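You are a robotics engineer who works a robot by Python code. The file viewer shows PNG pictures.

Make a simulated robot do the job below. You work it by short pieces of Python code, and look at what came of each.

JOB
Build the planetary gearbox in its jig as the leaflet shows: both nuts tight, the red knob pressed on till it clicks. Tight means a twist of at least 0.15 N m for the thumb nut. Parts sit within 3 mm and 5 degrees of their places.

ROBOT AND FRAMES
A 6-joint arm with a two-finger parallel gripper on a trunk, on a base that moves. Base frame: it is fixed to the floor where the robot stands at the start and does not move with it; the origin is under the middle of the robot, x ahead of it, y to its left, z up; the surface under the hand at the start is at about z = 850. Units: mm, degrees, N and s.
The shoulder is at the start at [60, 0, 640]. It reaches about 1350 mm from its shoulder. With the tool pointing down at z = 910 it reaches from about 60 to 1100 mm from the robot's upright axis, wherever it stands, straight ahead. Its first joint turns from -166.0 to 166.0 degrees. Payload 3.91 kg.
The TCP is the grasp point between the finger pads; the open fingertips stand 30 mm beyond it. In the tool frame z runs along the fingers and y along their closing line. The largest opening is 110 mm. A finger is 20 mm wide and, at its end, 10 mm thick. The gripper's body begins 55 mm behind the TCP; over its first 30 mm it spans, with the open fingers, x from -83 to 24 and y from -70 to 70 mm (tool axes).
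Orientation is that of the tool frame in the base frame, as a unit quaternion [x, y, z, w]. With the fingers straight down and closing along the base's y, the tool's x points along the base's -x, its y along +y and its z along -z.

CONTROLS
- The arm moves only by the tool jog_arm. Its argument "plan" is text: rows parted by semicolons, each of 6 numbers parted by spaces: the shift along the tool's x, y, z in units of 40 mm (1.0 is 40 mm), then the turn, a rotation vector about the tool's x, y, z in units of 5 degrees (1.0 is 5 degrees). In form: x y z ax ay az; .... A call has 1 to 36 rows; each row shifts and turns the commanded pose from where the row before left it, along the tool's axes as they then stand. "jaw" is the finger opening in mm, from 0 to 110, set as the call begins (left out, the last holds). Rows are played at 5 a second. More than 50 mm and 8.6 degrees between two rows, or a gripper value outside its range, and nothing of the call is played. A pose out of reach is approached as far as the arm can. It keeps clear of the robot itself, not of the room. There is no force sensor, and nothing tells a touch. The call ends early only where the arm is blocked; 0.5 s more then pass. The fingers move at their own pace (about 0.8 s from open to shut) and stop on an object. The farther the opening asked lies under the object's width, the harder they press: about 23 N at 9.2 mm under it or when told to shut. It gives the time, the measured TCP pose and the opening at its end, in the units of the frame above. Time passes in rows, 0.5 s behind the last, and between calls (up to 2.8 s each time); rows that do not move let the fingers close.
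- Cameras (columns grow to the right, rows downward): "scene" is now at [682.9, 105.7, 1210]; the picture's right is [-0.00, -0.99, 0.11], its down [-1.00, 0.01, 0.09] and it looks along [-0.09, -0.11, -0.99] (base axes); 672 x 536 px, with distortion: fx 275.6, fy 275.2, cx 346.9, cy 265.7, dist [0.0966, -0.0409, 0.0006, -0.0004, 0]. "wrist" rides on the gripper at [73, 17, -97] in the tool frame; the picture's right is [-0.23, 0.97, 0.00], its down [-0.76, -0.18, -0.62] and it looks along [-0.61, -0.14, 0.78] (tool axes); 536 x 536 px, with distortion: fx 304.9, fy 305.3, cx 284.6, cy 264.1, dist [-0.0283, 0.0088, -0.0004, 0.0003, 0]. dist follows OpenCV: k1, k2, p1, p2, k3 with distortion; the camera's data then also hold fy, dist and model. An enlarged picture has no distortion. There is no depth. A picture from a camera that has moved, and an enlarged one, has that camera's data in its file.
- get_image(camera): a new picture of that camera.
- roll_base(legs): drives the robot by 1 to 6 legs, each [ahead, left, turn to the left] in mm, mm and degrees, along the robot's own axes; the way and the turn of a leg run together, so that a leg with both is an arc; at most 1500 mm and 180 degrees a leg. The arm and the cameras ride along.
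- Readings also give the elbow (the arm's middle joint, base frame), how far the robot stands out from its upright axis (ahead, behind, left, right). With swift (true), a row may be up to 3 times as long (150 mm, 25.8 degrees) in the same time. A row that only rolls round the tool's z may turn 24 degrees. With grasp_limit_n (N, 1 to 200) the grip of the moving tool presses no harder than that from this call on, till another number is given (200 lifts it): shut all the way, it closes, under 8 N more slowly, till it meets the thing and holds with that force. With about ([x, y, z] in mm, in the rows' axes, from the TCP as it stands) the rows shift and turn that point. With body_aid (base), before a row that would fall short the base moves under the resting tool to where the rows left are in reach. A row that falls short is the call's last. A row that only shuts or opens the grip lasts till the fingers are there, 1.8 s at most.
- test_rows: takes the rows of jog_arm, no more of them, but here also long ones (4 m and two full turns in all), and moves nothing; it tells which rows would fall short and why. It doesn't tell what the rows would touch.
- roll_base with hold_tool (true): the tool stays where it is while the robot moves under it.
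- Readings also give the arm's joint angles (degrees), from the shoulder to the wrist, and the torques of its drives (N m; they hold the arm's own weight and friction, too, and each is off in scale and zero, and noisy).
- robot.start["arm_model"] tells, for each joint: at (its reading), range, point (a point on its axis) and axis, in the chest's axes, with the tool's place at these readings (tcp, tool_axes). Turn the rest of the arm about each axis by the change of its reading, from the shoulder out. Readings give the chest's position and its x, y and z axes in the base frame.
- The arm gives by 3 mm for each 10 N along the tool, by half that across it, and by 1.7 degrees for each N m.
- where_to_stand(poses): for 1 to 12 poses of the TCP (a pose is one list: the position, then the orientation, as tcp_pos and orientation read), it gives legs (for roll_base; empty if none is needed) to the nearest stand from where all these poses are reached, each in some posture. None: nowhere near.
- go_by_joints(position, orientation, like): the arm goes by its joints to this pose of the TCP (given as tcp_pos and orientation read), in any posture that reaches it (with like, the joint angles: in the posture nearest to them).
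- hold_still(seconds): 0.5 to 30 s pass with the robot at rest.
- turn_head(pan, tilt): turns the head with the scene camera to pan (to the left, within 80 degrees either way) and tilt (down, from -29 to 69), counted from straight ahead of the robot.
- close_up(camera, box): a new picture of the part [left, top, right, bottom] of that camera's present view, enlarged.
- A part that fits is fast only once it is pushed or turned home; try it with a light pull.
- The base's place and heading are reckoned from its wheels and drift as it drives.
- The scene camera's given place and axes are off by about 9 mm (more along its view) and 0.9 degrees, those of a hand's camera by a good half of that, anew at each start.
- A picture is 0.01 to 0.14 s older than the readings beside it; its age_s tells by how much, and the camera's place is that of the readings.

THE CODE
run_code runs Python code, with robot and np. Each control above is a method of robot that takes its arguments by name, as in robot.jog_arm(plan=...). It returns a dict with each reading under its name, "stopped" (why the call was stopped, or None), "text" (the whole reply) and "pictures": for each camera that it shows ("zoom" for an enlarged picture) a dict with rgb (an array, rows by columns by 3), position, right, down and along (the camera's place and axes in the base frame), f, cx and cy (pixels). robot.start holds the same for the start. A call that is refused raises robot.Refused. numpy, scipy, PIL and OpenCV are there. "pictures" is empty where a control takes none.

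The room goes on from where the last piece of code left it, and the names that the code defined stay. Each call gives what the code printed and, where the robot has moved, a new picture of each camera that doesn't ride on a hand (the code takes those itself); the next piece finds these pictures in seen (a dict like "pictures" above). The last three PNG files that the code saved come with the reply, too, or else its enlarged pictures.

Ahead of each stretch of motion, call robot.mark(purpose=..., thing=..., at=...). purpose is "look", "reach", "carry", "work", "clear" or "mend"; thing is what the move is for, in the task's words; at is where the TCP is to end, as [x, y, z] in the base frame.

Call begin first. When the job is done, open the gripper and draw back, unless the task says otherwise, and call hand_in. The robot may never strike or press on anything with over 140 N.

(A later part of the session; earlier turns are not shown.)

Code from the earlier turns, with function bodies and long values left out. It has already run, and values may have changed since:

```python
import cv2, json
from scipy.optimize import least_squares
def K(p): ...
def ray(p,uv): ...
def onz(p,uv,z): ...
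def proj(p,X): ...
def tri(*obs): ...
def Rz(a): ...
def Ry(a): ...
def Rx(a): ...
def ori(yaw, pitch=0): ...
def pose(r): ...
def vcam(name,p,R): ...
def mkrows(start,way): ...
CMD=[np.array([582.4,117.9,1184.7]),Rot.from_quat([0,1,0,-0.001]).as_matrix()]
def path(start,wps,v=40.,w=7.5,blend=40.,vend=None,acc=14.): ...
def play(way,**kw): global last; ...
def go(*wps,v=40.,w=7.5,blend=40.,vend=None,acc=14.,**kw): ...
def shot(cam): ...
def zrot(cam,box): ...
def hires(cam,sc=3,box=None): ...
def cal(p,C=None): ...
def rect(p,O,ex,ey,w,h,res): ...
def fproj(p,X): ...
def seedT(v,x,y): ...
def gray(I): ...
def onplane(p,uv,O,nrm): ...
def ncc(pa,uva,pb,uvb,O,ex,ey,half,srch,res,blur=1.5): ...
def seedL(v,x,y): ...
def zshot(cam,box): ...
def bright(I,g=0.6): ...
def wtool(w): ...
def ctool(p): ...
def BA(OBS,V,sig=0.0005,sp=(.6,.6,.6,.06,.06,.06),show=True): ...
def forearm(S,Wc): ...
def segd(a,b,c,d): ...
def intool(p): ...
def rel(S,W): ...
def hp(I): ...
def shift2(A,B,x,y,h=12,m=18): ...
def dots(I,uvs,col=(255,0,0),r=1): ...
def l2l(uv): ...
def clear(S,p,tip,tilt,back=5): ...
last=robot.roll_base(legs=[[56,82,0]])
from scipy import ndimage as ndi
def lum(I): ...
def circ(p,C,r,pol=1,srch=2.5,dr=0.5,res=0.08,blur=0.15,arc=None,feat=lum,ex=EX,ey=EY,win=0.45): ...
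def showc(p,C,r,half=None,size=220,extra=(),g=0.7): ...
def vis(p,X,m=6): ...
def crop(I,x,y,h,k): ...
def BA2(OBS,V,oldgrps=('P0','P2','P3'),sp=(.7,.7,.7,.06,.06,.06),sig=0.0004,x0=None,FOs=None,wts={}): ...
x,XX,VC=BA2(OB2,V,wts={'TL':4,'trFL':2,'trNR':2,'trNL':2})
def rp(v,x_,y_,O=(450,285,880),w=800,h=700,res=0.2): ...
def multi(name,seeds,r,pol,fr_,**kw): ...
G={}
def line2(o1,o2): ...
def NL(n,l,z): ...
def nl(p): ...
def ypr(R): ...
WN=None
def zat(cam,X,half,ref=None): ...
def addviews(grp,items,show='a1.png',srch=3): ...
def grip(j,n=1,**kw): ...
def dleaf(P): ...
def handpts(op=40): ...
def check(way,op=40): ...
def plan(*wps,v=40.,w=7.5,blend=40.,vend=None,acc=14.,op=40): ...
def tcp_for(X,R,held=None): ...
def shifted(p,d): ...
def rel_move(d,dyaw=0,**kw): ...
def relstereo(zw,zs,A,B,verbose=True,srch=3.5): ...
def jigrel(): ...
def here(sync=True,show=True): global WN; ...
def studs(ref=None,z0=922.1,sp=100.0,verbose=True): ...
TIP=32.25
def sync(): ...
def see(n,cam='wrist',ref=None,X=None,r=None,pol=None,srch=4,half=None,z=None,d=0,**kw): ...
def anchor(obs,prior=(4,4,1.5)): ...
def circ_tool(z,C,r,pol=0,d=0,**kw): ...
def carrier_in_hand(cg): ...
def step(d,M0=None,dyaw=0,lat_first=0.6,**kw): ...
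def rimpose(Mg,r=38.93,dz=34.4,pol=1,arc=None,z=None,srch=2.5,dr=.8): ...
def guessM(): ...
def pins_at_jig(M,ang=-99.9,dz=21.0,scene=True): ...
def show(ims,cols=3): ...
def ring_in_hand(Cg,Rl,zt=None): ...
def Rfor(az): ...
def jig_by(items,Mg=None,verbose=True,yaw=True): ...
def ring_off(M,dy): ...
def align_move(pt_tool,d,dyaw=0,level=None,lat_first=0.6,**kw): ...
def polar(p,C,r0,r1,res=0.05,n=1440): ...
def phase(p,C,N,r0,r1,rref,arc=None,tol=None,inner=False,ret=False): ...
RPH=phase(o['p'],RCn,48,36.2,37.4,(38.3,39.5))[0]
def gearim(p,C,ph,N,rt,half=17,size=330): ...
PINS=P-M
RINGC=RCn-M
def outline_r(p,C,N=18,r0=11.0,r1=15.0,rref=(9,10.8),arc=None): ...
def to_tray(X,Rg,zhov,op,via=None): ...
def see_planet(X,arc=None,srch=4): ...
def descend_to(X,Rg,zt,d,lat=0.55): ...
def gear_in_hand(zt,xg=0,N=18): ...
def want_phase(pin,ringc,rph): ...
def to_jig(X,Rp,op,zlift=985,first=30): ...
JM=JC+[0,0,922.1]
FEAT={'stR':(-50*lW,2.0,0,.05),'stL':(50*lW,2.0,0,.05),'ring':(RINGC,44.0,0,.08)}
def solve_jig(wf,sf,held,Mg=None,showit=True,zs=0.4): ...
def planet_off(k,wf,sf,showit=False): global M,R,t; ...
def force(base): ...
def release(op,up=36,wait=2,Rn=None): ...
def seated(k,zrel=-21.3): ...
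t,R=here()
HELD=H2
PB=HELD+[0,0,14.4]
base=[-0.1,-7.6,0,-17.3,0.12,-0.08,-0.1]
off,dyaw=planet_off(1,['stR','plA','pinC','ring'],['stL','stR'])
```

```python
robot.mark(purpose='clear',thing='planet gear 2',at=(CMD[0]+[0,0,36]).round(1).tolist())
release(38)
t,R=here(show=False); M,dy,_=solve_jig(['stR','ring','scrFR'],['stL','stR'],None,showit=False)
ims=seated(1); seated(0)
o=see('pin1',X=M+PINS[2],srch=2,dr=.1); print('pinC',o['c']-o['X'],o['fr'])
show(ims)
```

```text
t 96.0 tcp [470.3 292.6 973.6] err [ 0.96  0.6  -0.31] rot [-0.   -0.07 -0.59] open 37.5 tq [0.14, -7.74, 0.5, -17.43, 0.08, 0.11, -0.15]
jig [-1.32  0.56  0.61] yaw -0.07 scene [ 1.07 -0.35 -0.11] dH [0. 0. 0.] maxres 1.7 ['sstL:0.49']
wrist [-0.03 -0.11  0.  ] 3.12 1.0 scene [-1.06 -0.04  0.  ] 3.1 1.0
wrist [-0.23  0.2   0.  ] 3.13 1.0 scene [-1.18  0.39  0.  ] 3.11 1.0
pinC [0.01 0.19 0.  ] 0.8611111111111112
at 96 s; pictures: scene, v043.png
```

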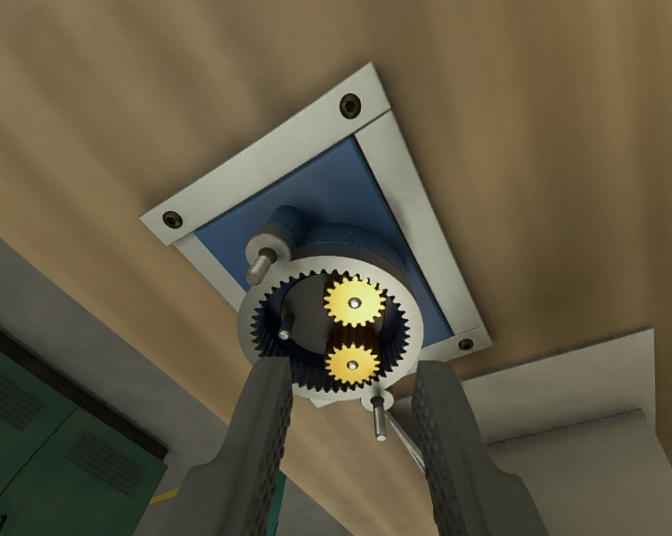

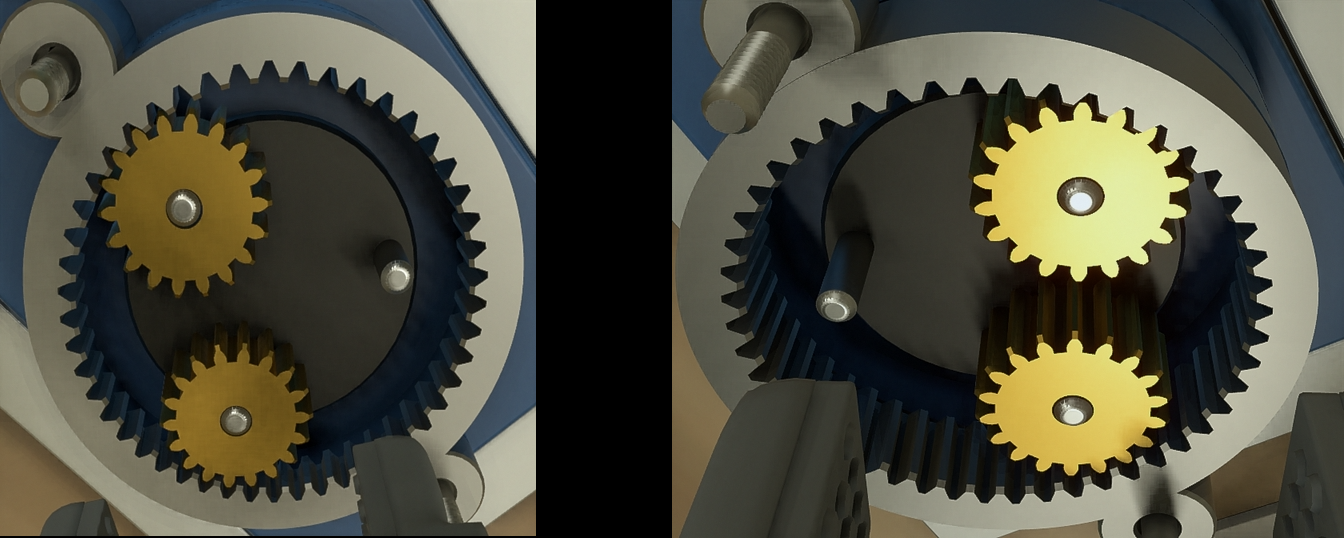

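```python
FEAT['plA']=(np.r_[PINS[0][:2]+[-.23,.2],-21.3],3.12,1,.08); FEAT['plB']=(np.r_[PINS[1][:2]+[-.03,-.11],-21.3],3.12,1,.08); PINS[2]+=[0,.19,0]
Rg=ori(54.15)
robot.mark(purpose='reach',thing='planet gear 3',at=[*G['p3'][:2].round(1),899.6])
way=to_tray(G['p3'],Rg,872.4+10+TIP,38); play(way,jaw=38)
t,R=here(); G['tr']=np.array([656.77,-128.66,858]); ob=[see(n) for n in ('p3','n2')]+[see('knob',r=11.9,pol=0,dr=.6)]; print(ob[2]['c'],ob[2]['r'],ob[2]['fr']); d=anchor(ob[:2],prior=(4,4,0.8)); print('true',t+d); show([WN['rgb'],ob[2]['im']])
```

```text
20 rows {'leaf': (45.2, (6, 'wcam')), 'wall': (73.3, (17, 'head')), 'forearm': (19.2, 19), 'upperarm': (54.0, 19)}
t 100.3 tcp [719.6 -93.3 915.6] err [ 0.75 -0.25  0.95] rot [-0.1  -0.31 -0.05] open 37.5 tq [0.03, -30.17, 0.43, -17.11, 0.19, 0.06, -0.06]
wrist-derived [718.89 -93.79 918.32] yaw/lean [54.04  0.24 -0.04] | vs cmd [ 0.04 -0.73  3.67]
[808.44 -88.97 873.66] 12.505138568263412 0.34444444444444444
anchor [-0.25 -0.14 -2.04] res [-0.05 -0.05  0.05  0.05] [('p3', np.float64(3.18), 0.57), ('n2', np.float64(3.3), 1.0)]
true [718.64 -93.92 916.28]
at 100 s; pictures: scene, v044.png
```

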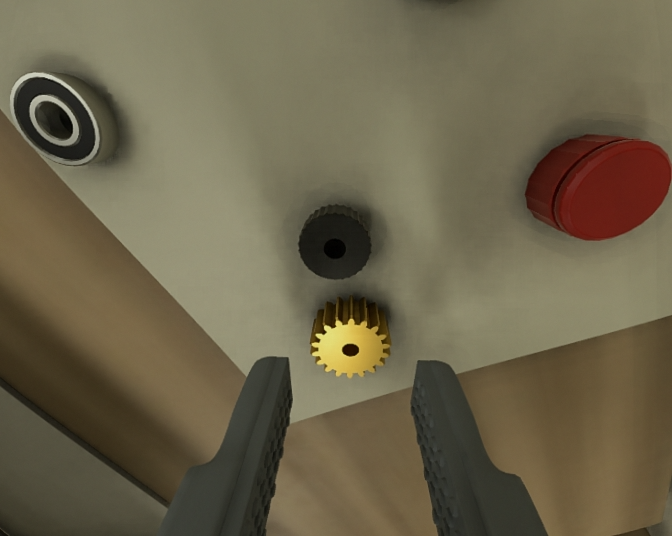

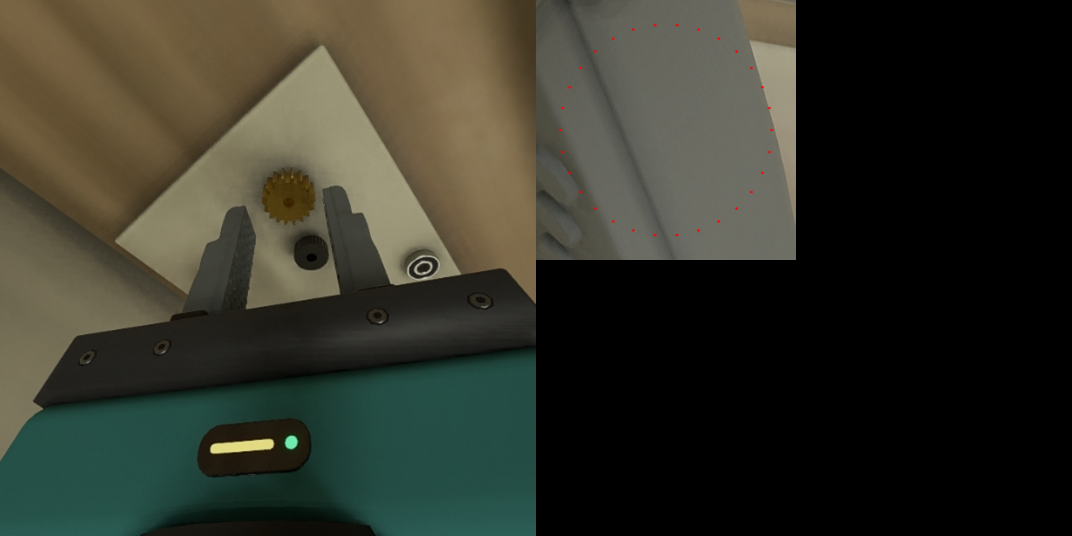

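```python
descend_to(G['p3'],Rg,872.4-5.0+TIP,np.array([-.45,-.35,-2.5]))
grip(0)
t,R=here()
HELD,REL,im=gear_in_hand(last['tcp_pos'][2]-872.4-0.2)
assert 27<last['opening']<30 and abs(HELD[0])<3
wp,phi=want_phase(PINS[2],RINGC,RPH); yw=40+wp-REL; print(wp,phi,yw); Rp=ori(yw)
hov=tcp_for(JM+np.r_[PINS[2][:2],-19.45+5+14.4],Rp)
robot.mark(purpose='carry',thing='planet gear 3',at=(hov-[0,0,13]).round(1).tolist())
play(to_jig(hov,Rp,29)); t,R=here()
H2,REL,im=gear_in_hand(HELD[2]); HELD=H2
off,dyaw=planet_off(2,['stR','plA','ring','scrFR','scrNR'],['stL','plB','scrFL'],True); show([WN['rgb']])
```

```text
t 101.7 tcp [722.3 -92.4 899.2] err [ 3.    0.3  -2.95] rot [-0.1  -0.31  0.52] open 37.5 tq [-0.07, -30.94, 0.16, -16.81, 0.14, 0.08, -0.1]
t 102.2 tcp [722.3 -92.3 899.2] err [ 3.    0.4  -2.95] rot [-0.1  -0.31  0.52] open 28.7 tq [0.36, -29.78, 0.49, -16.8, 0.29, -0.03, -0.07]
wrist-derived [720.01 -92.71 899.91] yaw/lean [54.67  0.1  -0.13] | vs cmd [ 0.7  -0.01 -2.24]
in hand [ 1.38 -0.13 26.6 ] r 3.148 fr 0.58 phase-yaw -0.33 0.28
9.710997370509745 140.2793358865624 50.043159663100454
23 rows {'leaf': (50.1, (12, 'wcam')), 'wall': (73.1, (1, 'head')), 'forearm': (15.0, 0), 'upperarm': (53.3, 0)}
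t 107.3 tcp [437.  302.3 947.8] err [ 3.43  2.57 -0.85] rot [ 0.1   0.05 -0.14] open 28.7 tq [0.0, -5.38, 0.36, -17.51, 0.16, -0.07, -0.21]
wrist-derived [433.85 300.57 947.74] yaw/lean [49.88 -0.03  0.07] | vs cmd [ 0.28  0.84 -0.91]
in hand [ 1.32 -0.13 26.6 ] r 3.118 fr 1.0 phase-yaw -0.72 0.22
jig [ 0.36  1.1  -0.87] yaw 0.06 scene [-0.16 -0.37 -0.48] dH [ 0.05 -0.03 -0.02] maxres 2.6 ['wring:0.58', 'wscrNR:0.00']
pin - bore (z: ring top - planet bottom) [-1.6  -1.23 -5.44] dyaw 0.61 lean [-0.03  0.07]
at 107 s; pictures: scene, v045.png, v046.png
```

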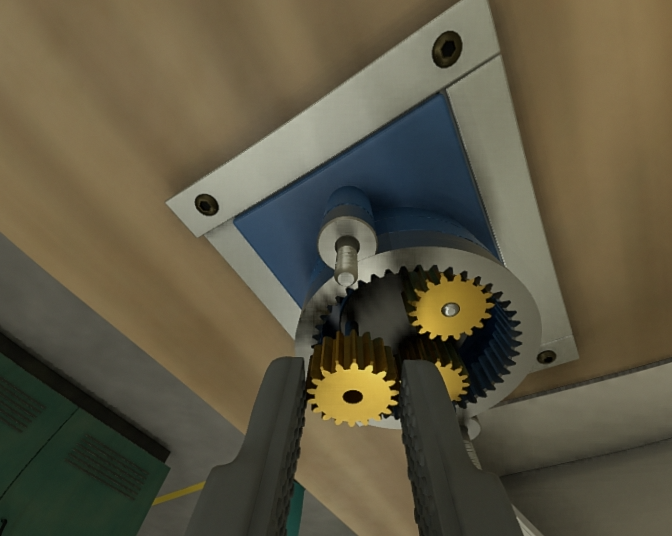

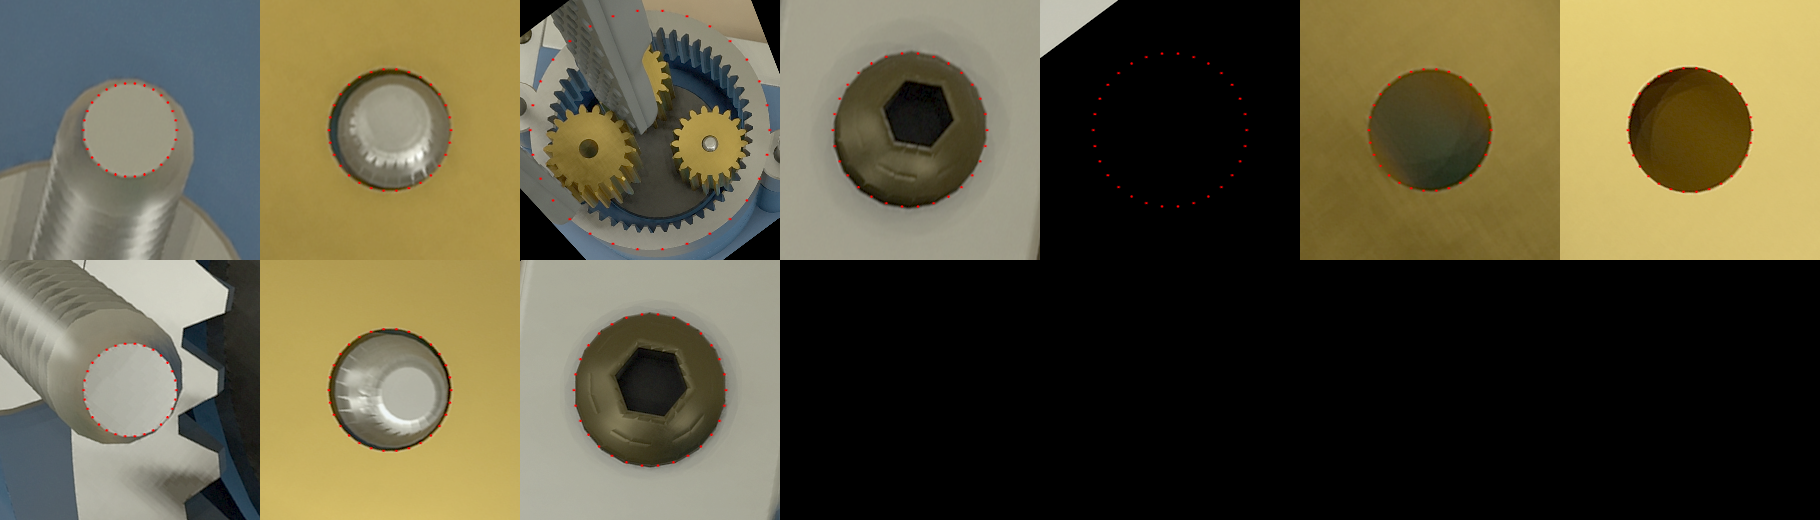

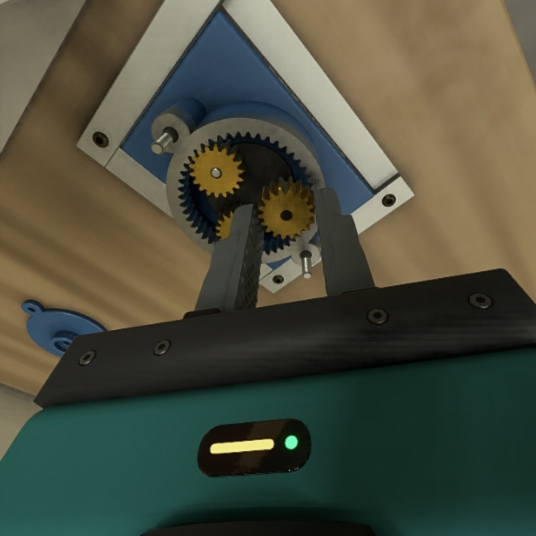

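```python
PB=HELD+[0,0,14.4]
align_move(PB,[off[0]*.85,off[1]*.85,off[2]+1.2],dyaw*.6,None,v=4)
off,dyaw=planet_off(2,['stR','stL','plA','scrFR'],['stL','plB','scrFL']); show([zat('scene',t+R@PB,26)])
```

```text
t 108.4 tcp [434.1 299.  945.6] err [ 1.61 -0.53  2.09] rot [0.14 0.07 0.06] open 28.7 tq [-0.27, -4.62, -0.04, -17.68, 0.17, 0.1, -0.07]
jig [-0.82 -0.58  0.66] yaw -0.02 scene [ 0.83  1.41 -0.45] dH [ 0.08 -0.03 -0.09] maxres 2.7 []
pin - bore (z: ring top - planet bottom) [ 0.18  0.43 -1.78] dyaw 0.24 lean [-0.05  0.1 ]
at 108 s; pictures: scene, v047.png
```

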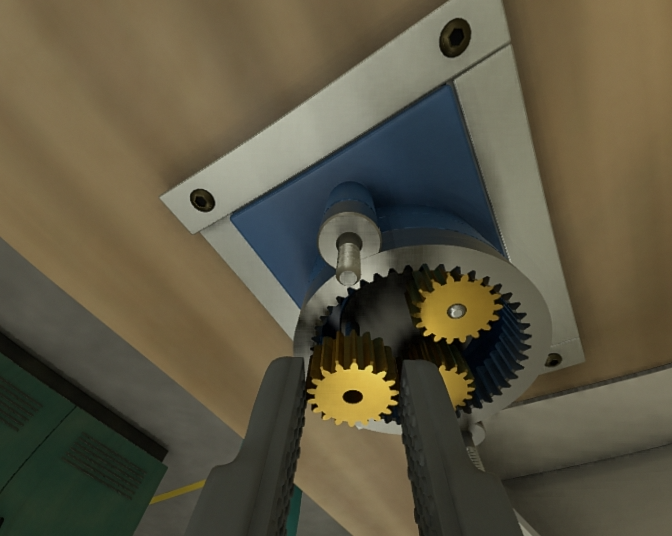

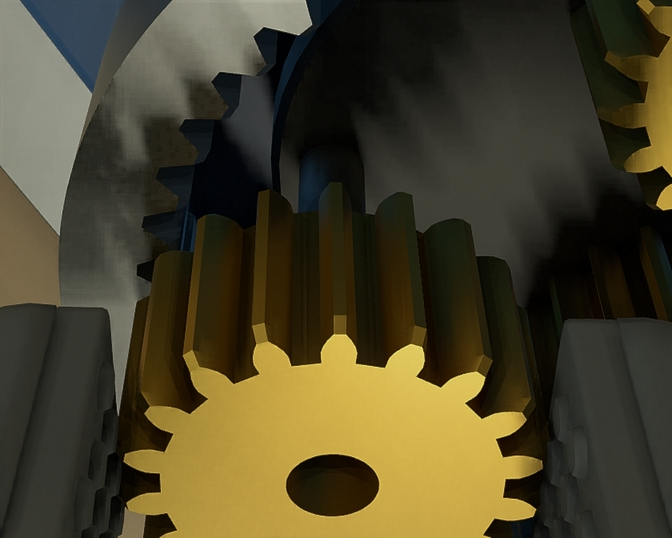

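```python
base=[-0.15,-5.0,0,-17.55,0.15,0.0,-0.1]
align_move(PB,[.15,.25,off[2]-6.5],0.1,None,lat_first=0.12,v=2.5)
F,e=force(base)
off,dyaw=planet_off(2,['stR','stL','plA','scrFR'],['stL','plB','scrFL']); show([zat('scene',t+R@PB,26)])
```

```text
t 109.5 tcp [434.1 301.  937.6] err [0.76 0.12 1.53] rot [0.11 0.05 0.04] open 28.7 tq [0.06, -5.02, 0.43, -17.47, 0.24, -0.12, -0.13]
force rad/tan/up [-0.4 -0.1  0.2]
jig [-1.18  1.18  0.42] yaw 0.09 scene [0.95 0.38 1.24] dH [ 0.07  0.01 -0.07] maxres 2.6 ['sstL:0.58']
pin - bore (z: ring top - planet bottom) [-0.17  0.17  6.  ] dyaw 0.33 lean [-0.08  0.02]
at 110 s; pictures: scene, v048.png
```

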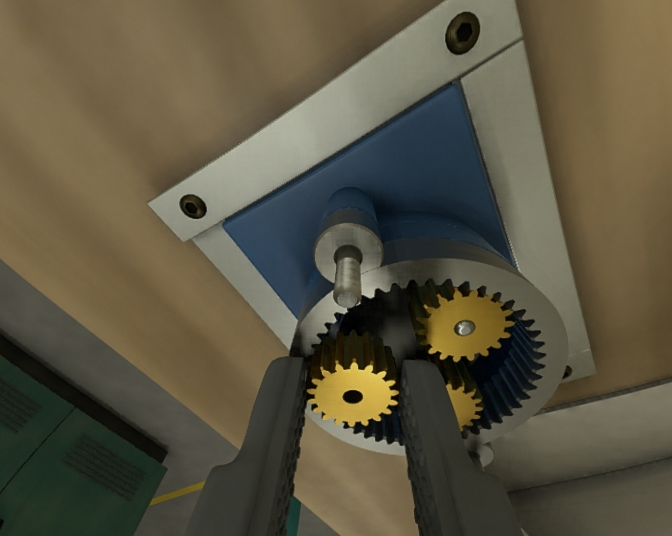

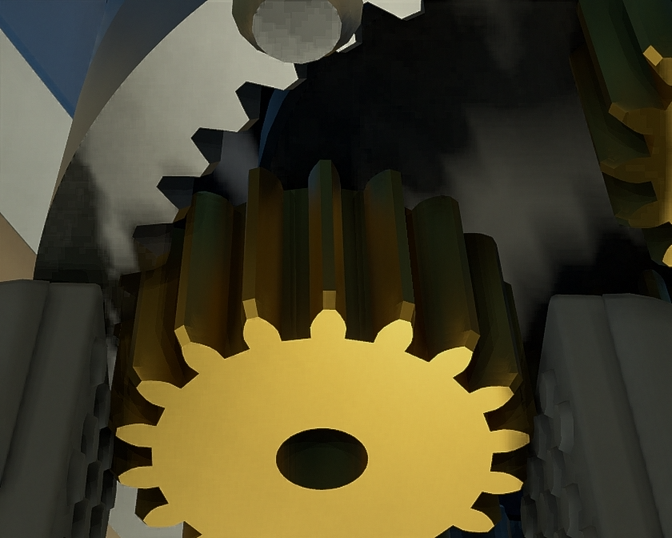

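```python
robot.mark(purpose='clear',thing='planet gear 3',at=(CMD[0]+[12,0,42]).round(1).tolist())
p_=CMD[0].copy()
play([(p_,CMD[1])]*2+path(tuple(CMD),[(p_+[0,0,22],CMD[1]),(p_+[22,0,44],CMD[1])],v=25,acc=10,vend=10,blend=14),jaw=38)
t,R=here(show=False); M,dy,_=solve_jig(['stR','ring','scrFR','plA'],['stL','plB'],None,showit=False)
SN=shot('scene'); ims=[]; PL=[]
for k in range(3):
    X=M+np.r_[PINS[k][:2],-21.3]
    for cam in ('wrist','scene'):
        z=zat(cam,X,19,WN if cam=='wrist' else SN); o=see('p1',X=X,z=z,srch=3,dr=.2); ph,q=phase(o['p'],o['c'],18,12.0,13.3,(9,11))
        print(k,cam,o['c']-X,round(o['r'],2),round(o['fr'],2),'phase',round(ph,2),round(q,2)); ims.append(gearim(o['p'],o['c'],ph,18,13.3,size=320))
show(ims,6); show([zat('wrist',M-[0,0,20],46),zat('scene',M-[0,0,20],46,SN)])
```

```text
t 111.7 tcp [458.6 300.2 980.9] err [ 3.09  0.28 -1.06] rot [0.18 0.02 0.11] open 37.8 tq [-0.61, -6.31, 0.69, -17.61, 0.1, 0.13, -0.01]
jig [0.29 0.76 0.12] yaw 0.0 scene [1.39 0.83 1.7 ] dH [0. 0. 0.] maxres 1.8 ['wring:0.74']
0 wrist [-0.23  0.29  0.  ] 3.13 1.0 phase 10.82 0.26
0 scene [-0.56  0.71  0.  ] 3.07 1.0 phase 10.87 0.26
1 wrist [-0.21  0.06  0.  ] 3.11 1.0 phase 9.46 0.25
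1 scene [-0.8   0.16  0.  ] 3.08 1.0 phase 9.46 0.27
2 wrist [ 0.26 -0.11  0.  ] 3.12 1.0 phase 9.56 0.28
2 scene [ 0.12 -0.08  0.  ] 3.08 1.0 phase 9.44 0.24
at 112 s; pictures: scene, v049.png, v050.png
```

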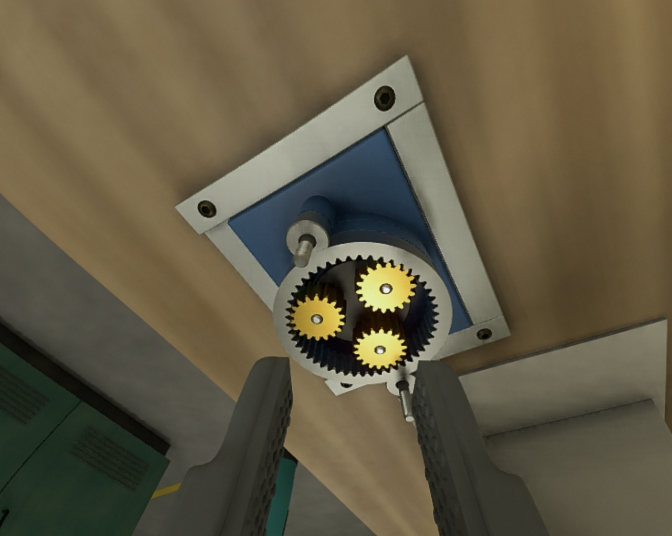

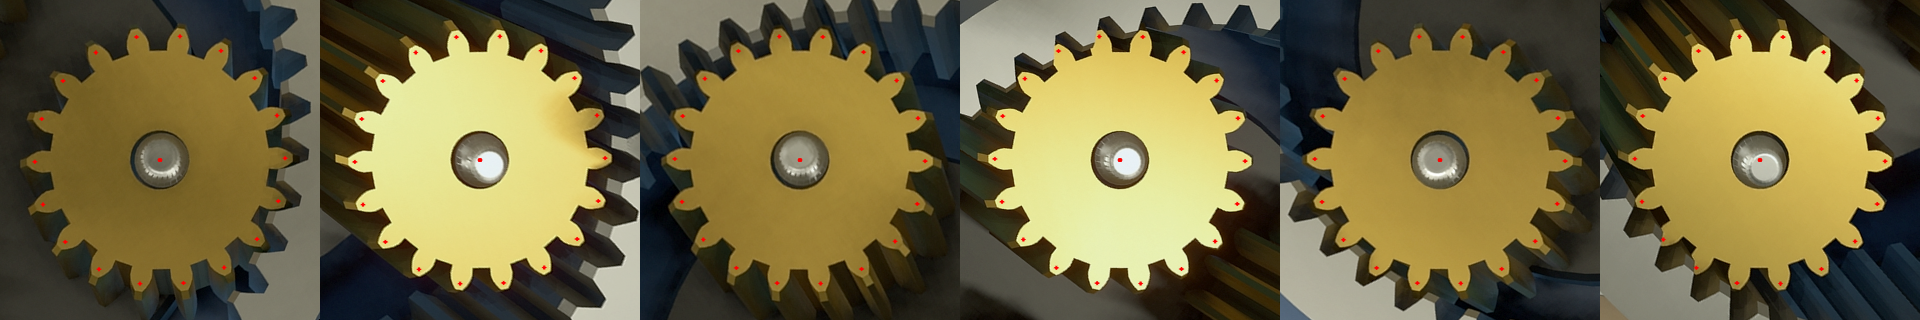

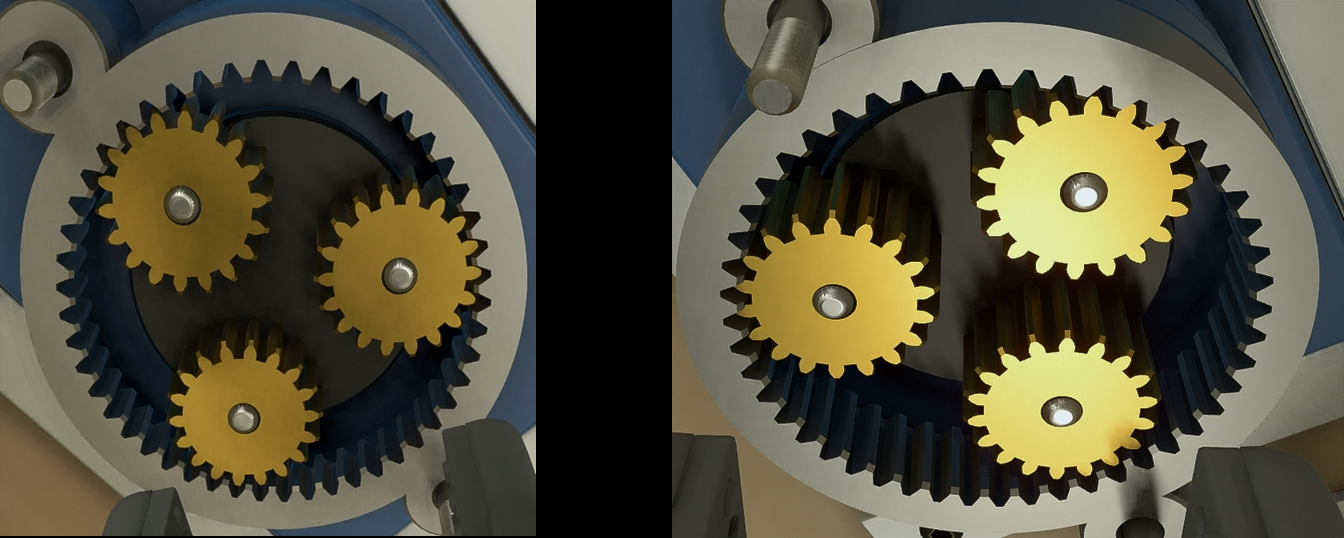

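```python
PLC=np.array([np.r_[PINS[k][:2]+d_,-21.3] for k,d_ in enumerate([(-.23,.29),(-.21,.06),(.26,-.11)])])
for k in range(3): FEAT['pl'+'ABC'[k]]=(PLC[k],3.12,1,.08)
SUNC=PLC.mean(0); sp=[]
for k,ph in enumerate((10.85,9.46,9.5)):
    phi=np.degrees(np.arctan2(*(PLC[k]-SUNC)[1::-1])); g=(ph+10-(phi+180)+10)%20-10; sp.append((phi-1.5*g)%30)
SUNPH=np.mean(sp); print(SUNC,sp,SUNPH)
ims=[]
for v in ('S0b','S5','W5'):
    C=np.r_[G['sun'][:2],871.6]; ph,q=phase(VC[v],C,12,7.6,9.0,(5,6.6),tol=0.1,arc=[(60,300)]); print(v,ph,q); ims.append(gearim(VC[v],C,ph,12,8.9,half=14,size=400))
show(ims)
```

```text
[ -0.6    0.08 -21.3 ] [np.float64(18.244418758353632), np.float64(21.207425457727517), np.float64(20.43835977323866)] 19.96340132977327
S0b 23.194947213929563 0.11656018745565612
S5 1.9138819895104506 0.03149437617233862
W5 4.794218672561487 0.0716355409202458
at 112 s; pictures: v051.png
```

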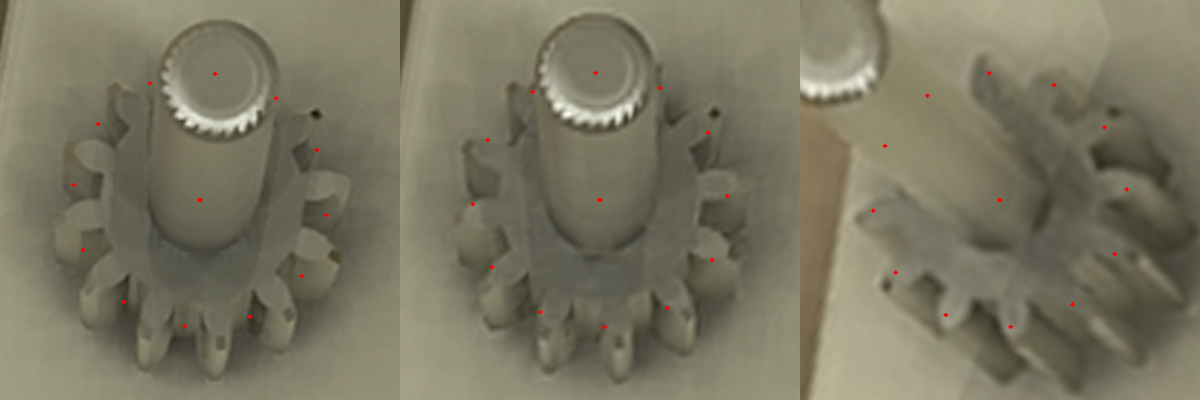

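```python
Rg=ori(38)
robot.mark(purpose='reach',thing='sun gear',at=[*G['sun'][:2].round(1),920])
way=to_tray(G['sun'],Rg,907.5+7+TIP,26); play(way,jaw=26)
t,R=here(); SN=shot('scene'); ob=[see(n) for n in ('n1','b1','n2')]; d=anchor(ob); print('true',t+d)
o=see('s',X=G['sun']-[0,0,1],r=3.95,pol=0,d=d,srch=2.5); print(o['c'],o['r'],o['fr'])
zw=zat('wrist',np.r_[G['sun'][:2],872],18); zs=zat('scene',np.r_[G['sun'][:2],872],18,SN)
show([o['im'],gearim(shifted(zw,d),np.r_[o['c'][:2],872],8,12,8.9,half=14,size=500),gearim(cal(zs),np.r_[o['c'][:2],872],8,12,8.9,half=14,size=500)])
```

```text
15 rows {'leaf': (46.2, (6, 'wcam')), 'wall': (42.2, (13, 'head')), 'forearm': (39.8, 14), 'upperarm': (47.8, 14)}
t 115.0 tcp [768.7 100.3 946.3] err [ 1.72  1.15 -0.45] rot [-0.11 -0.04  0.28] open 25.7 tq [-0.56, -31.41, -0.12, -17.35, 0.07, -0.12, -0.07]
wrist-derived [767.45 100.97 946.73] yaw/lean [38.25  0.02 -0.03] | vs cmd [ 0.47  1.82 -0.02]
anchor [ 0.2  -0.88  0.07] res [-0.  0.] [('n1', np.float64(3.26), 1.0), ('b1', 9.35, 0), ('n2', 3.25, 0)]
true [767.65 100.09 946.8 ]
[767.24  99.2  906.55] 3.8844757455346404 0.7
at 115 s; pictures: scene, v052.png
```

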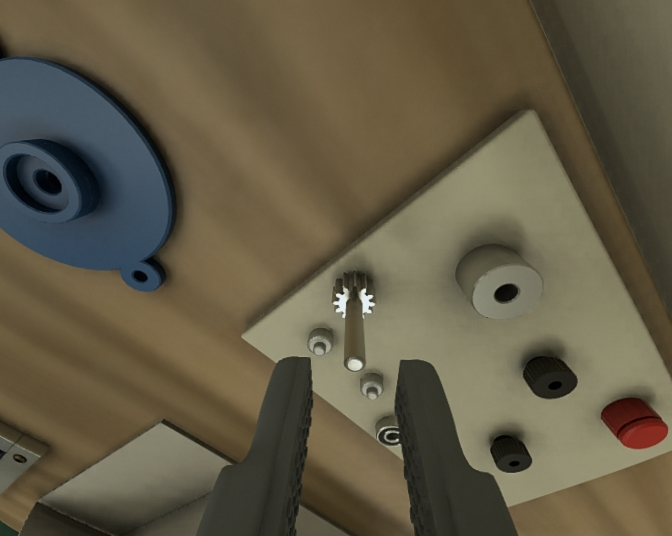

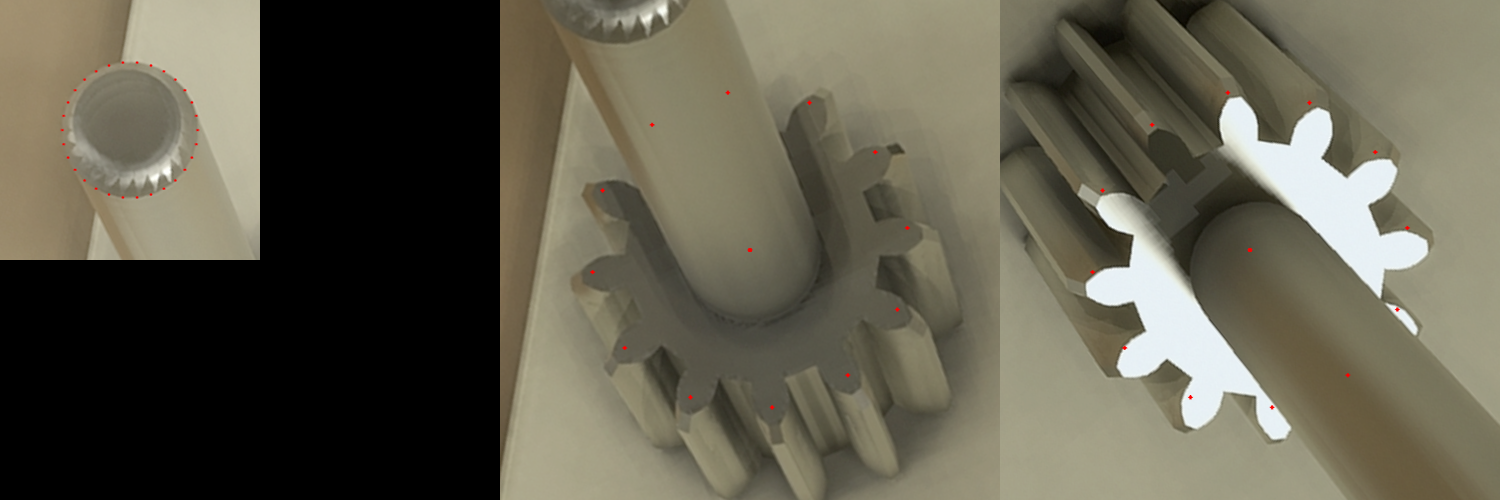

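```python
# tooth outline from the bright top face in the scene view
ps=cal(zs); C0=np.r_[o['c'][:2],872]
def prof(C):
    I=polar(ps,C,5.5,11,0.025).astype(np.float32); return (I.min(2)>225).astype(np.float32)
def cost(x):
    m=prof(C0+[x[0],x[1],0]); r=5.5+0.025*(m.shape[0]-np.argmax(m[::-1],0)); A=np.arange(1440)/4
    ok=(((A-85)%360)<100)|(((A-275)%360)<85); b=((A-x[2]+15)%30*4).astype(int); med=np.array([np.median(r[ok&(b==k)]) for k in range(120)])
    return np.mean(np.minimum(np.abs(r-med[b]),0.6)[ok]),med
from scipy.optimize import minimize
s=minimize(lambda x:cost([x[0],x[1],8])[0],[-1.1,-0.5],method='Nelder-Mead',options=dict(xatol=.01,fatol=1e-4,initial_simplex=[[-1.1,-.5],[-.8,-.5],[-1.1,-.2]])); med=cost([*s.x,8])[1]
th=(np.arange(120)+.0)/4-15; off_=(th*(med-med.min())).sum()/(med-med.min()).sum(); print(s.x,s.fun,'phase',8+off_,med.min(),med.max())
SPR=np.interp(th+off_,th,med,period=30); SPR=(SPR+np.roll(SPR[::-1],1))/2
def outline(N,thd,pr):
    A=np.radians(np.concatenate([thd+360/N*k for k in range(N)])); r=np.tile(pr,N); P=np.c_[r*np.cos(A),r*np.sin(A)]
    s=np.r_[0,np.cumsum(np.linalg.norm(np.diff(np.vstack([P,P[:1]]),axis=0),axis=1))]; u_=np.arange(0,s[-1],0.12); Q=np.c_[np.interp(u_,s[:-1],P[:,0],period=s[-1]),np.interp(u_,s[:-1],P[:,1],period=s[-1])]
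    Q=ndi.gaussian_filter1d(Q,0.8,axis=0,mode='wrap'); T=np.roll(Q,-1,0)-np.roll(Q,1,0); T/=np.linalg.norm(T,axis=1)[:,None]; return Q,np.c_[T[:,1],-T[:,0]]
SQ,SNr=outline(12,th,SPR)
def fit_shape(p,C,ph,Q=SQ,Nn=SNr,arc=None,srch=2.0,dph=4,half=14,res=0.05):
    n=int(half/res); I=rect(p,C,(1,0,0),(0,1,0),2*n+1,2*n+1,res)[0]; best=None
    A=np.degrees(np.arctan2(Q[:,1],Q[:,0]))+ph; ok=np.ones(len(Q),bool) if not arc else np.any([((A-a0)%360)<=((a1-a0)%360) for a0,a1 in arc],axis=0); q,nn=Q[ok],Nn[ok]
    def mk(bl):
        gy,gx=np.gradient(cv2.GaussianBlur(lum(I),(0,0),bl/res))
        def sc(x):
            M2=Rz(ph+x[2])[:2,:2]; P=(q@M2.T+x[:2])/res+n; N2=nn@M2.T
            v=ndi.map_coordinates(gx,[P[:,1],P[:,0]],order=1)*N2[:,0]+ndi.map_coordinates(gy,[P[:,1],P[:,0]],order=1)*N2[:,1]
            return -np.sqrt(np.abs(v)+1e-4).mean()
        return sc
    sc=mk(0.12); g=np.arange(-srch,srch+.01,0.2)
    x=min((np.array([a,b,c]) for a in g for b in g for c in np.arange(-dph,dph+.1,2.)),key=sc)
    s=minimize(mk(0.06),x,method='Nelder-Mead',options=dict(xatol=.005,fatol=1e-6,initial_simplex=np.vstack([x,x+np.diag([.1,.1,.8])]))); x=s.x
    c=np.array(C,float)+[x[0],x[1],0]; im=showc(p,c,0.01,half=half,size=420,g=.7); P=q@Rz(ph+x[2])[:2,:2].T; dots(im,np.c_[209.5-P[::3,1]*210/half,209.5-P[::3,0]*210/half],r=0.6)
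    return c,ph+x[2],im
c,ph,im=fit_shape(shifted(zw,d),C0,8,arc=[(70,340)]); print(c,ph)
descend_to(o['c'],Rg,889+TIP,d,lat=0.25)
grip(0)
t,R=here(); SN=shot('scene'); zt=last['tcp_pos'][2]-872-0.1
def sun_in_hand(Hg,rel):
    t,R=wtool(WN); yw=ypr(R)[0]; X=t+R@Hg
    c,ph,im=fit_shape(cal(zat('wrist',X,15)),X,yw+rel,arc=[(yw+105,yw+255)]); H=R.T@(c-t)
    c2,ph2,im2=fit_shape(cal(zat('scene',X,15)),X,ph,arc=[(yw-100,yw-20),(yw+20,yw+100)],srch=3.5,dph=2)
    print('sun in hand',H,'rel',round(ph-yw,2),round(ph2-yw,2),'scene',R.T@(c2-c)); return H,ph-yw,ph2-yw,[im,im2]
HELD,r1,r2,ims=sun_in_hand(np.array([0,0,zt]),0); show([im]+ims)
```

```text
[-1.03 -0.39] 0.01722972972972976 phase 7.254344270673617 7.025 9.600000000000001
[766.94  99.07 872.  ] 7.372701824078538
t 116.4 tcp [769.8  99.8 921.7] err [ 2.76 -0.28  0.52] rot [-0.11 -0.04 -0.19] open 25.7 tq [-0.07, -31.81, 0.59, -17.35, 0.26, -0.05, -0.09]
t 117.2 tcp [768.1  99.6 921.7] err [ 1.06 -0.48  0.52] rot [-0.15  0.07 -0.19] open 6.9 tq [-0.35, -32.87, 0.4, -17.3, 0.26, 0.1, -0.07]
wrist-derived [767.61  99.5  920.98] yaw/lean [37.75 -0.1  -0.03] | vs cmd [ 0.57 -0.58 -0.2 ]
sun in hand [ 0.51 -0.32 49.6 ] rel -0.65 -0.77 scene [2.17 0.81 0.  ]
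at 117 s; pictures: scene, v053.png
```

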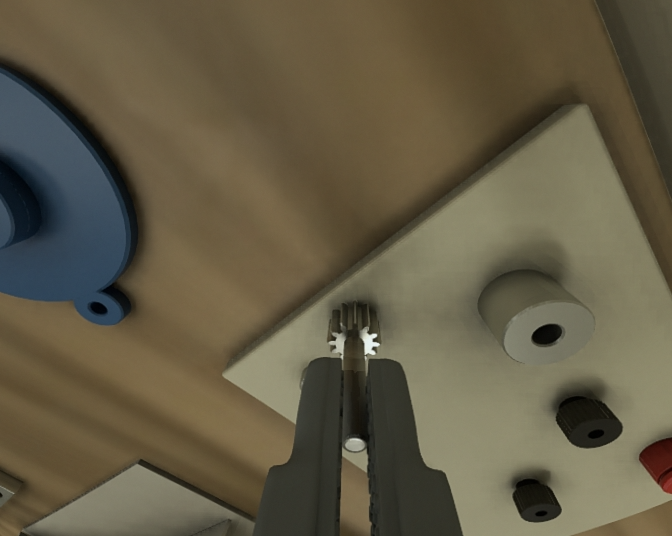

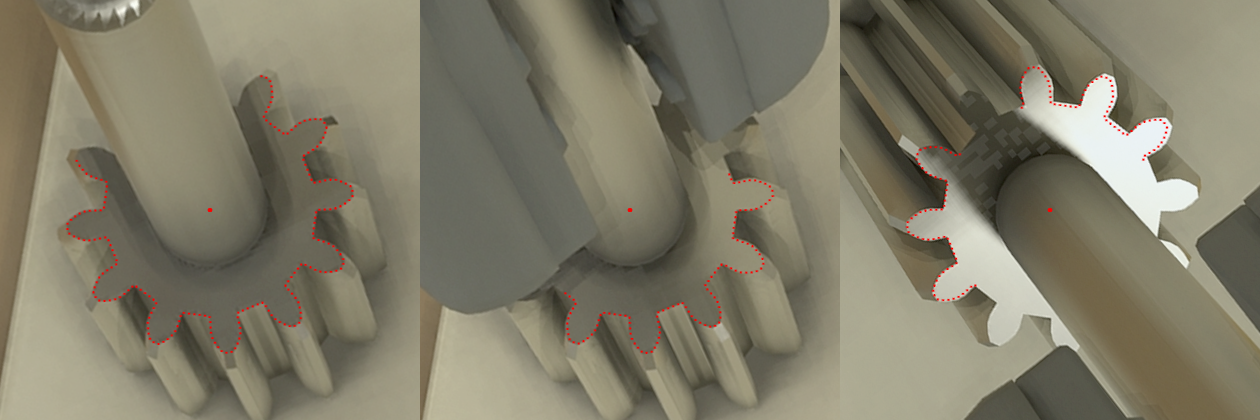

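```python
REL=-0.7
def solve_jig(wf,sf,held,Mg=None,showit=True,zs=0.4):
    t,R=wtool(WN); Mg=guessM() if Mg is None else Mg; SN=shot('scene'); ob=[]
    def fit(cam,X,r,pol,d=0,srch=3.5,**kw):
        kw.setdefault('dr',0.15 if r<4 else .4)
        return see('f',cam,WN if cam=='wrist' else SN,X=X,r=r,pol=pol,srch=srch,d=d,**kw)
    for n in wf: ob.append(('w',n,fit('wrist',Mg+FEAT[n][0],*FEAT[n][1:3],**(FEAT[n][4] if len(FEAT[n])>4 else {}))))
    good=[o['c']-o['X'] for _,_,o in ob if o['fr']>0.6]; Mg2=Mg+(np.median(good,0) if good else 0); d0=np.zeros(3)
    if held:
        Hh=held[0]; X=t+R@Hh
        if callable(held[1]): ow,os_=held[1](X,SN)
        else:
            kw=held[3] if len(held)>3 else {}; ow=fit('wrist',X,*held[1:3],srch=2,**kw); os_=fit('scene',X,*held[1:3],srch=6,**kw)
        ob+=[('w','H',ow),('s','H',os_)]
        if os_['fr']>0.5: d0=os_['c']-X
    for n in sf: ob.append(('s',n,fit('scene',Mg2+FEAT[n][0]+d0*0.8,*FEAT[n][1:3],srch=2.5 if held else 5,**(FEAT[n][4] if len(FEAT[n])>4 else {}))))
    def res(x):
        out=[]
        for cam,n,o in ob:
            if o['fr']<0.55: continue
            X,s=(t+R@(Hh+x[7:10]),.05) if n=='H' else (x[:3]+Rz(x[3])@FEAT[n][0],FEAT[n][3])
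            O=o['p']['position']; d=x[4:7] if cam=='s' else np.zeros(3); k=(X[2]-O[2]-d[2])/(o['c'][2]-O[2]); out+=list((O+d+(o['c']-O)*k-X)[:2]/s)
            if n=='ring': out.append((o['r']*k-44.0)/0.06)
        return np.r_[out,(x[2]-Mg[2])/1.5,x[3]/0.15,x[4:7]/[3,3,1.5],x[7:10]/[1,1,zs]]
    s=least_squares(res,np.r_[Mg2,np.zeros(7)],loss='soft_l1',f_scale=1.5); x=s.x
    print('jig',x[:3]-Mg,'yaw',x[3].round(2),'scene',x[4:7],'dH',x[7:10],'maxres',np.abs(s.fun).max().round(1),[c+n+':%.2f'%o['fr'] for c,n,o in ob if o['fr']<0.8])
    if showit: show([cv2.resize(o['im'],(280,280),interpolation=cv2.INTER_AREA) for _,_,o in ob],7)
    return x[:3],x[3],(Hh+x[7:10] if held else None)
def sunfit(X,SN):
    global REL
    yw=ypr(wtool(WN)[1])[0]; pw=cal(zat('wrist',X,15)); ps=cal(zat('scene',X,15,SN))
    c,ph,im=fit_shape(pw,X,yw+REL,arc=[(yw+105,yw+255)],srch=1.2,dph=2); c2,ph2,im2=fit_shape(ps,X,ph,arc=[(yw-100,yw-20),(yw+20,yw+100)],srch=4.4,dph=0)
    print('rel',round(ph-yw,2),round(ph2-yw,2)); REL=(ph+ph2)/2-yw if abs(ph-ph2)<1.5 else ph-yw
    return dict(c=c,X=X,p=pw,fr=1,im=im),dict(c=c2,X=X,p=ps,fr=1,im=im2)
def sun_off(wf,sf,showit=False):
    global t,R,M
    t,R=here(show=False); M,dy,H=solve_jig(wf,sf,(HELD,sunfit),showit=showit)
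    bot=t+R@(H+[0,-0.05,14]); off=M+SUNC-bot; dyaw=(SUNPH+dy-REL-ypr(R)[0]+15)%30-15
    print('centre - sun bottom',off,'dyaw',round(dyaw,2),'lean',ypr(R)[1:]); return off,dyaw
Rp=ori(30+SUNPH-REL); hov=tcp_for(JM+SUNC+[0,0,5+14],Rp)
robot.mark(purpose='carry',thing='sun gear',at=(hov-[0,0,19]).round(1).tolist())
play(to_jig(hov,Rp,8,zlift=1000))
off,dyaw=sun_off(['stR','plA','plC','ring','scrFR'],['stL','plB','plC','scrFL'],True); show([WN['rgb']])
```

```text
18 rows {'leaf': (53.5, (7, 'wcam')), 'wall': (41.3, (1, 'head')), 'forearm': (28.8, 0), 'upperarm': (46.4, 0)}
t 121.6 tcp [448.5 283.2 967.4] err [-1.62 -1.55 -2.  ] rot [-0.26 -0.25  0.37] open 6.9 tq [-0.45, -5.58, 0.5, -17.7, 0.07, 0.02, -0.11]
rel -0.51 -0.93
jig [-1.01  0.39 -0.01] yaw 0.07 scene [0.85 0.79 0.73] dH [ 0.42  0.17 -0.9 ] maxres 2.8 ['wring:0.70']
centre - sun bottom [ 2.34  2.74 -4.31] dyaw -0.29 lean [ 0.12 -0.22]
at 122 s; pictures: scene, v054.png, v055.png
```

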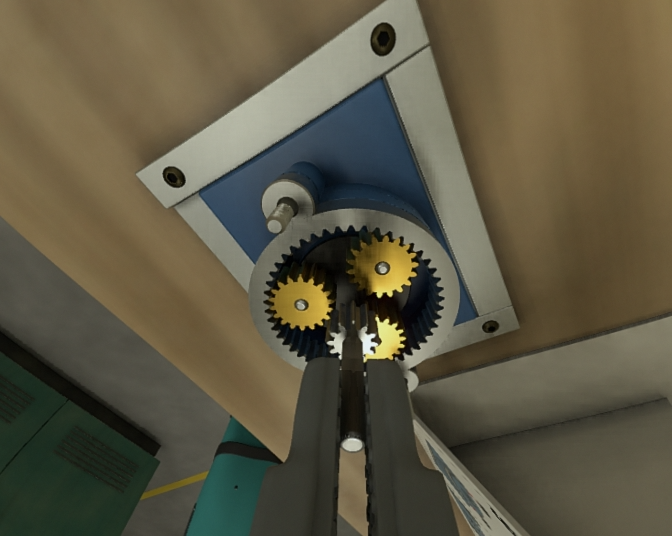

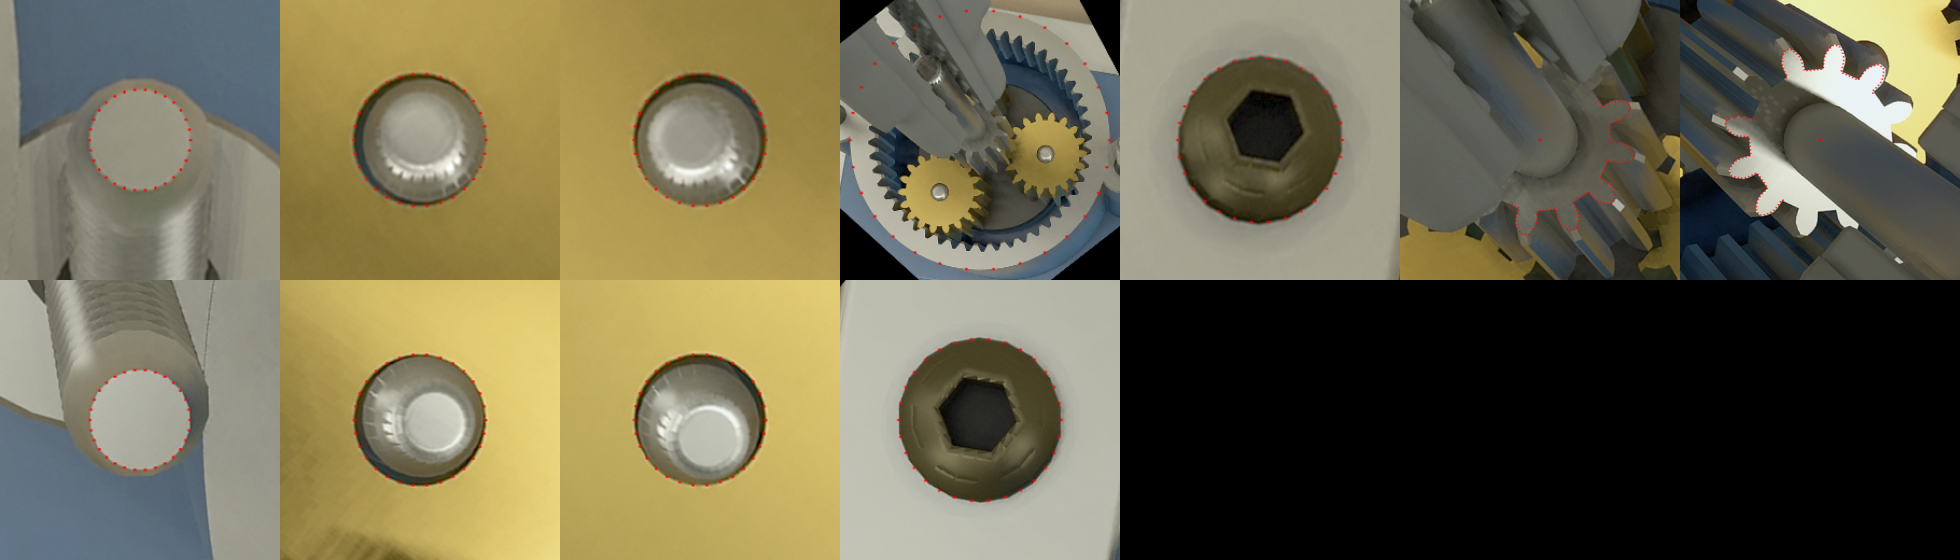

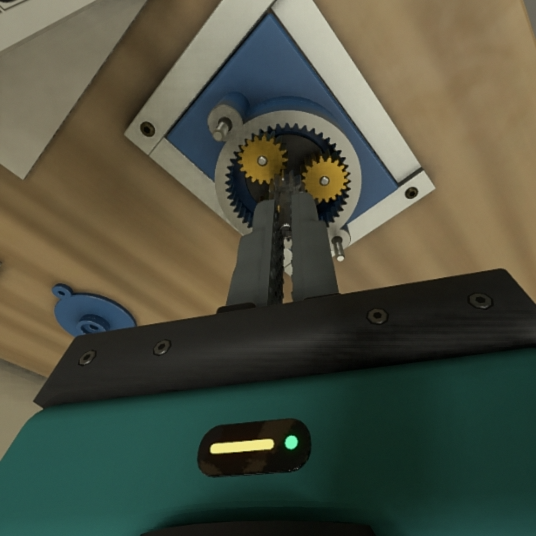

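```python
HELD=HELD+[.42,.17,-.9]; PB=HELD+[0,0,14]
align_move(PB,[off[0]*.87,off[1]*.87,off[2]+1.5],0,None,v=4)
off,dyaw=sun_off(['stR','plA','plC','ring'],['stL','plB','plC']); show([bright(zat('wrist',t+R@PB,18)['rgb']),bright(zat('scene',t+R@PB,18)['rgb'])])
```

```text
t 122.2 tcp [450.1 285.1 965.6] err [ 0.59 -0.86  0.24] rot [-0.04 -0.13 -0.01] open 6.9 tq [-0.22, -4.9, 0.05, -17.48, 0.03, -0.09, -0.11]
rel -0.39 -0.84
jig [-1.26  0.09 -0.18] yaw 0.05 scene [0.56 0.44 0.79] dH [-0.02  0.   -0.03] maxres 1.5 ['wring:0.69']
centre - sun bottom [ 0.43  0.67 -2.72] dyaw -0.3 lean [ 0.16 -0.36]
at 122 s; pictures: scene, v056.png
```

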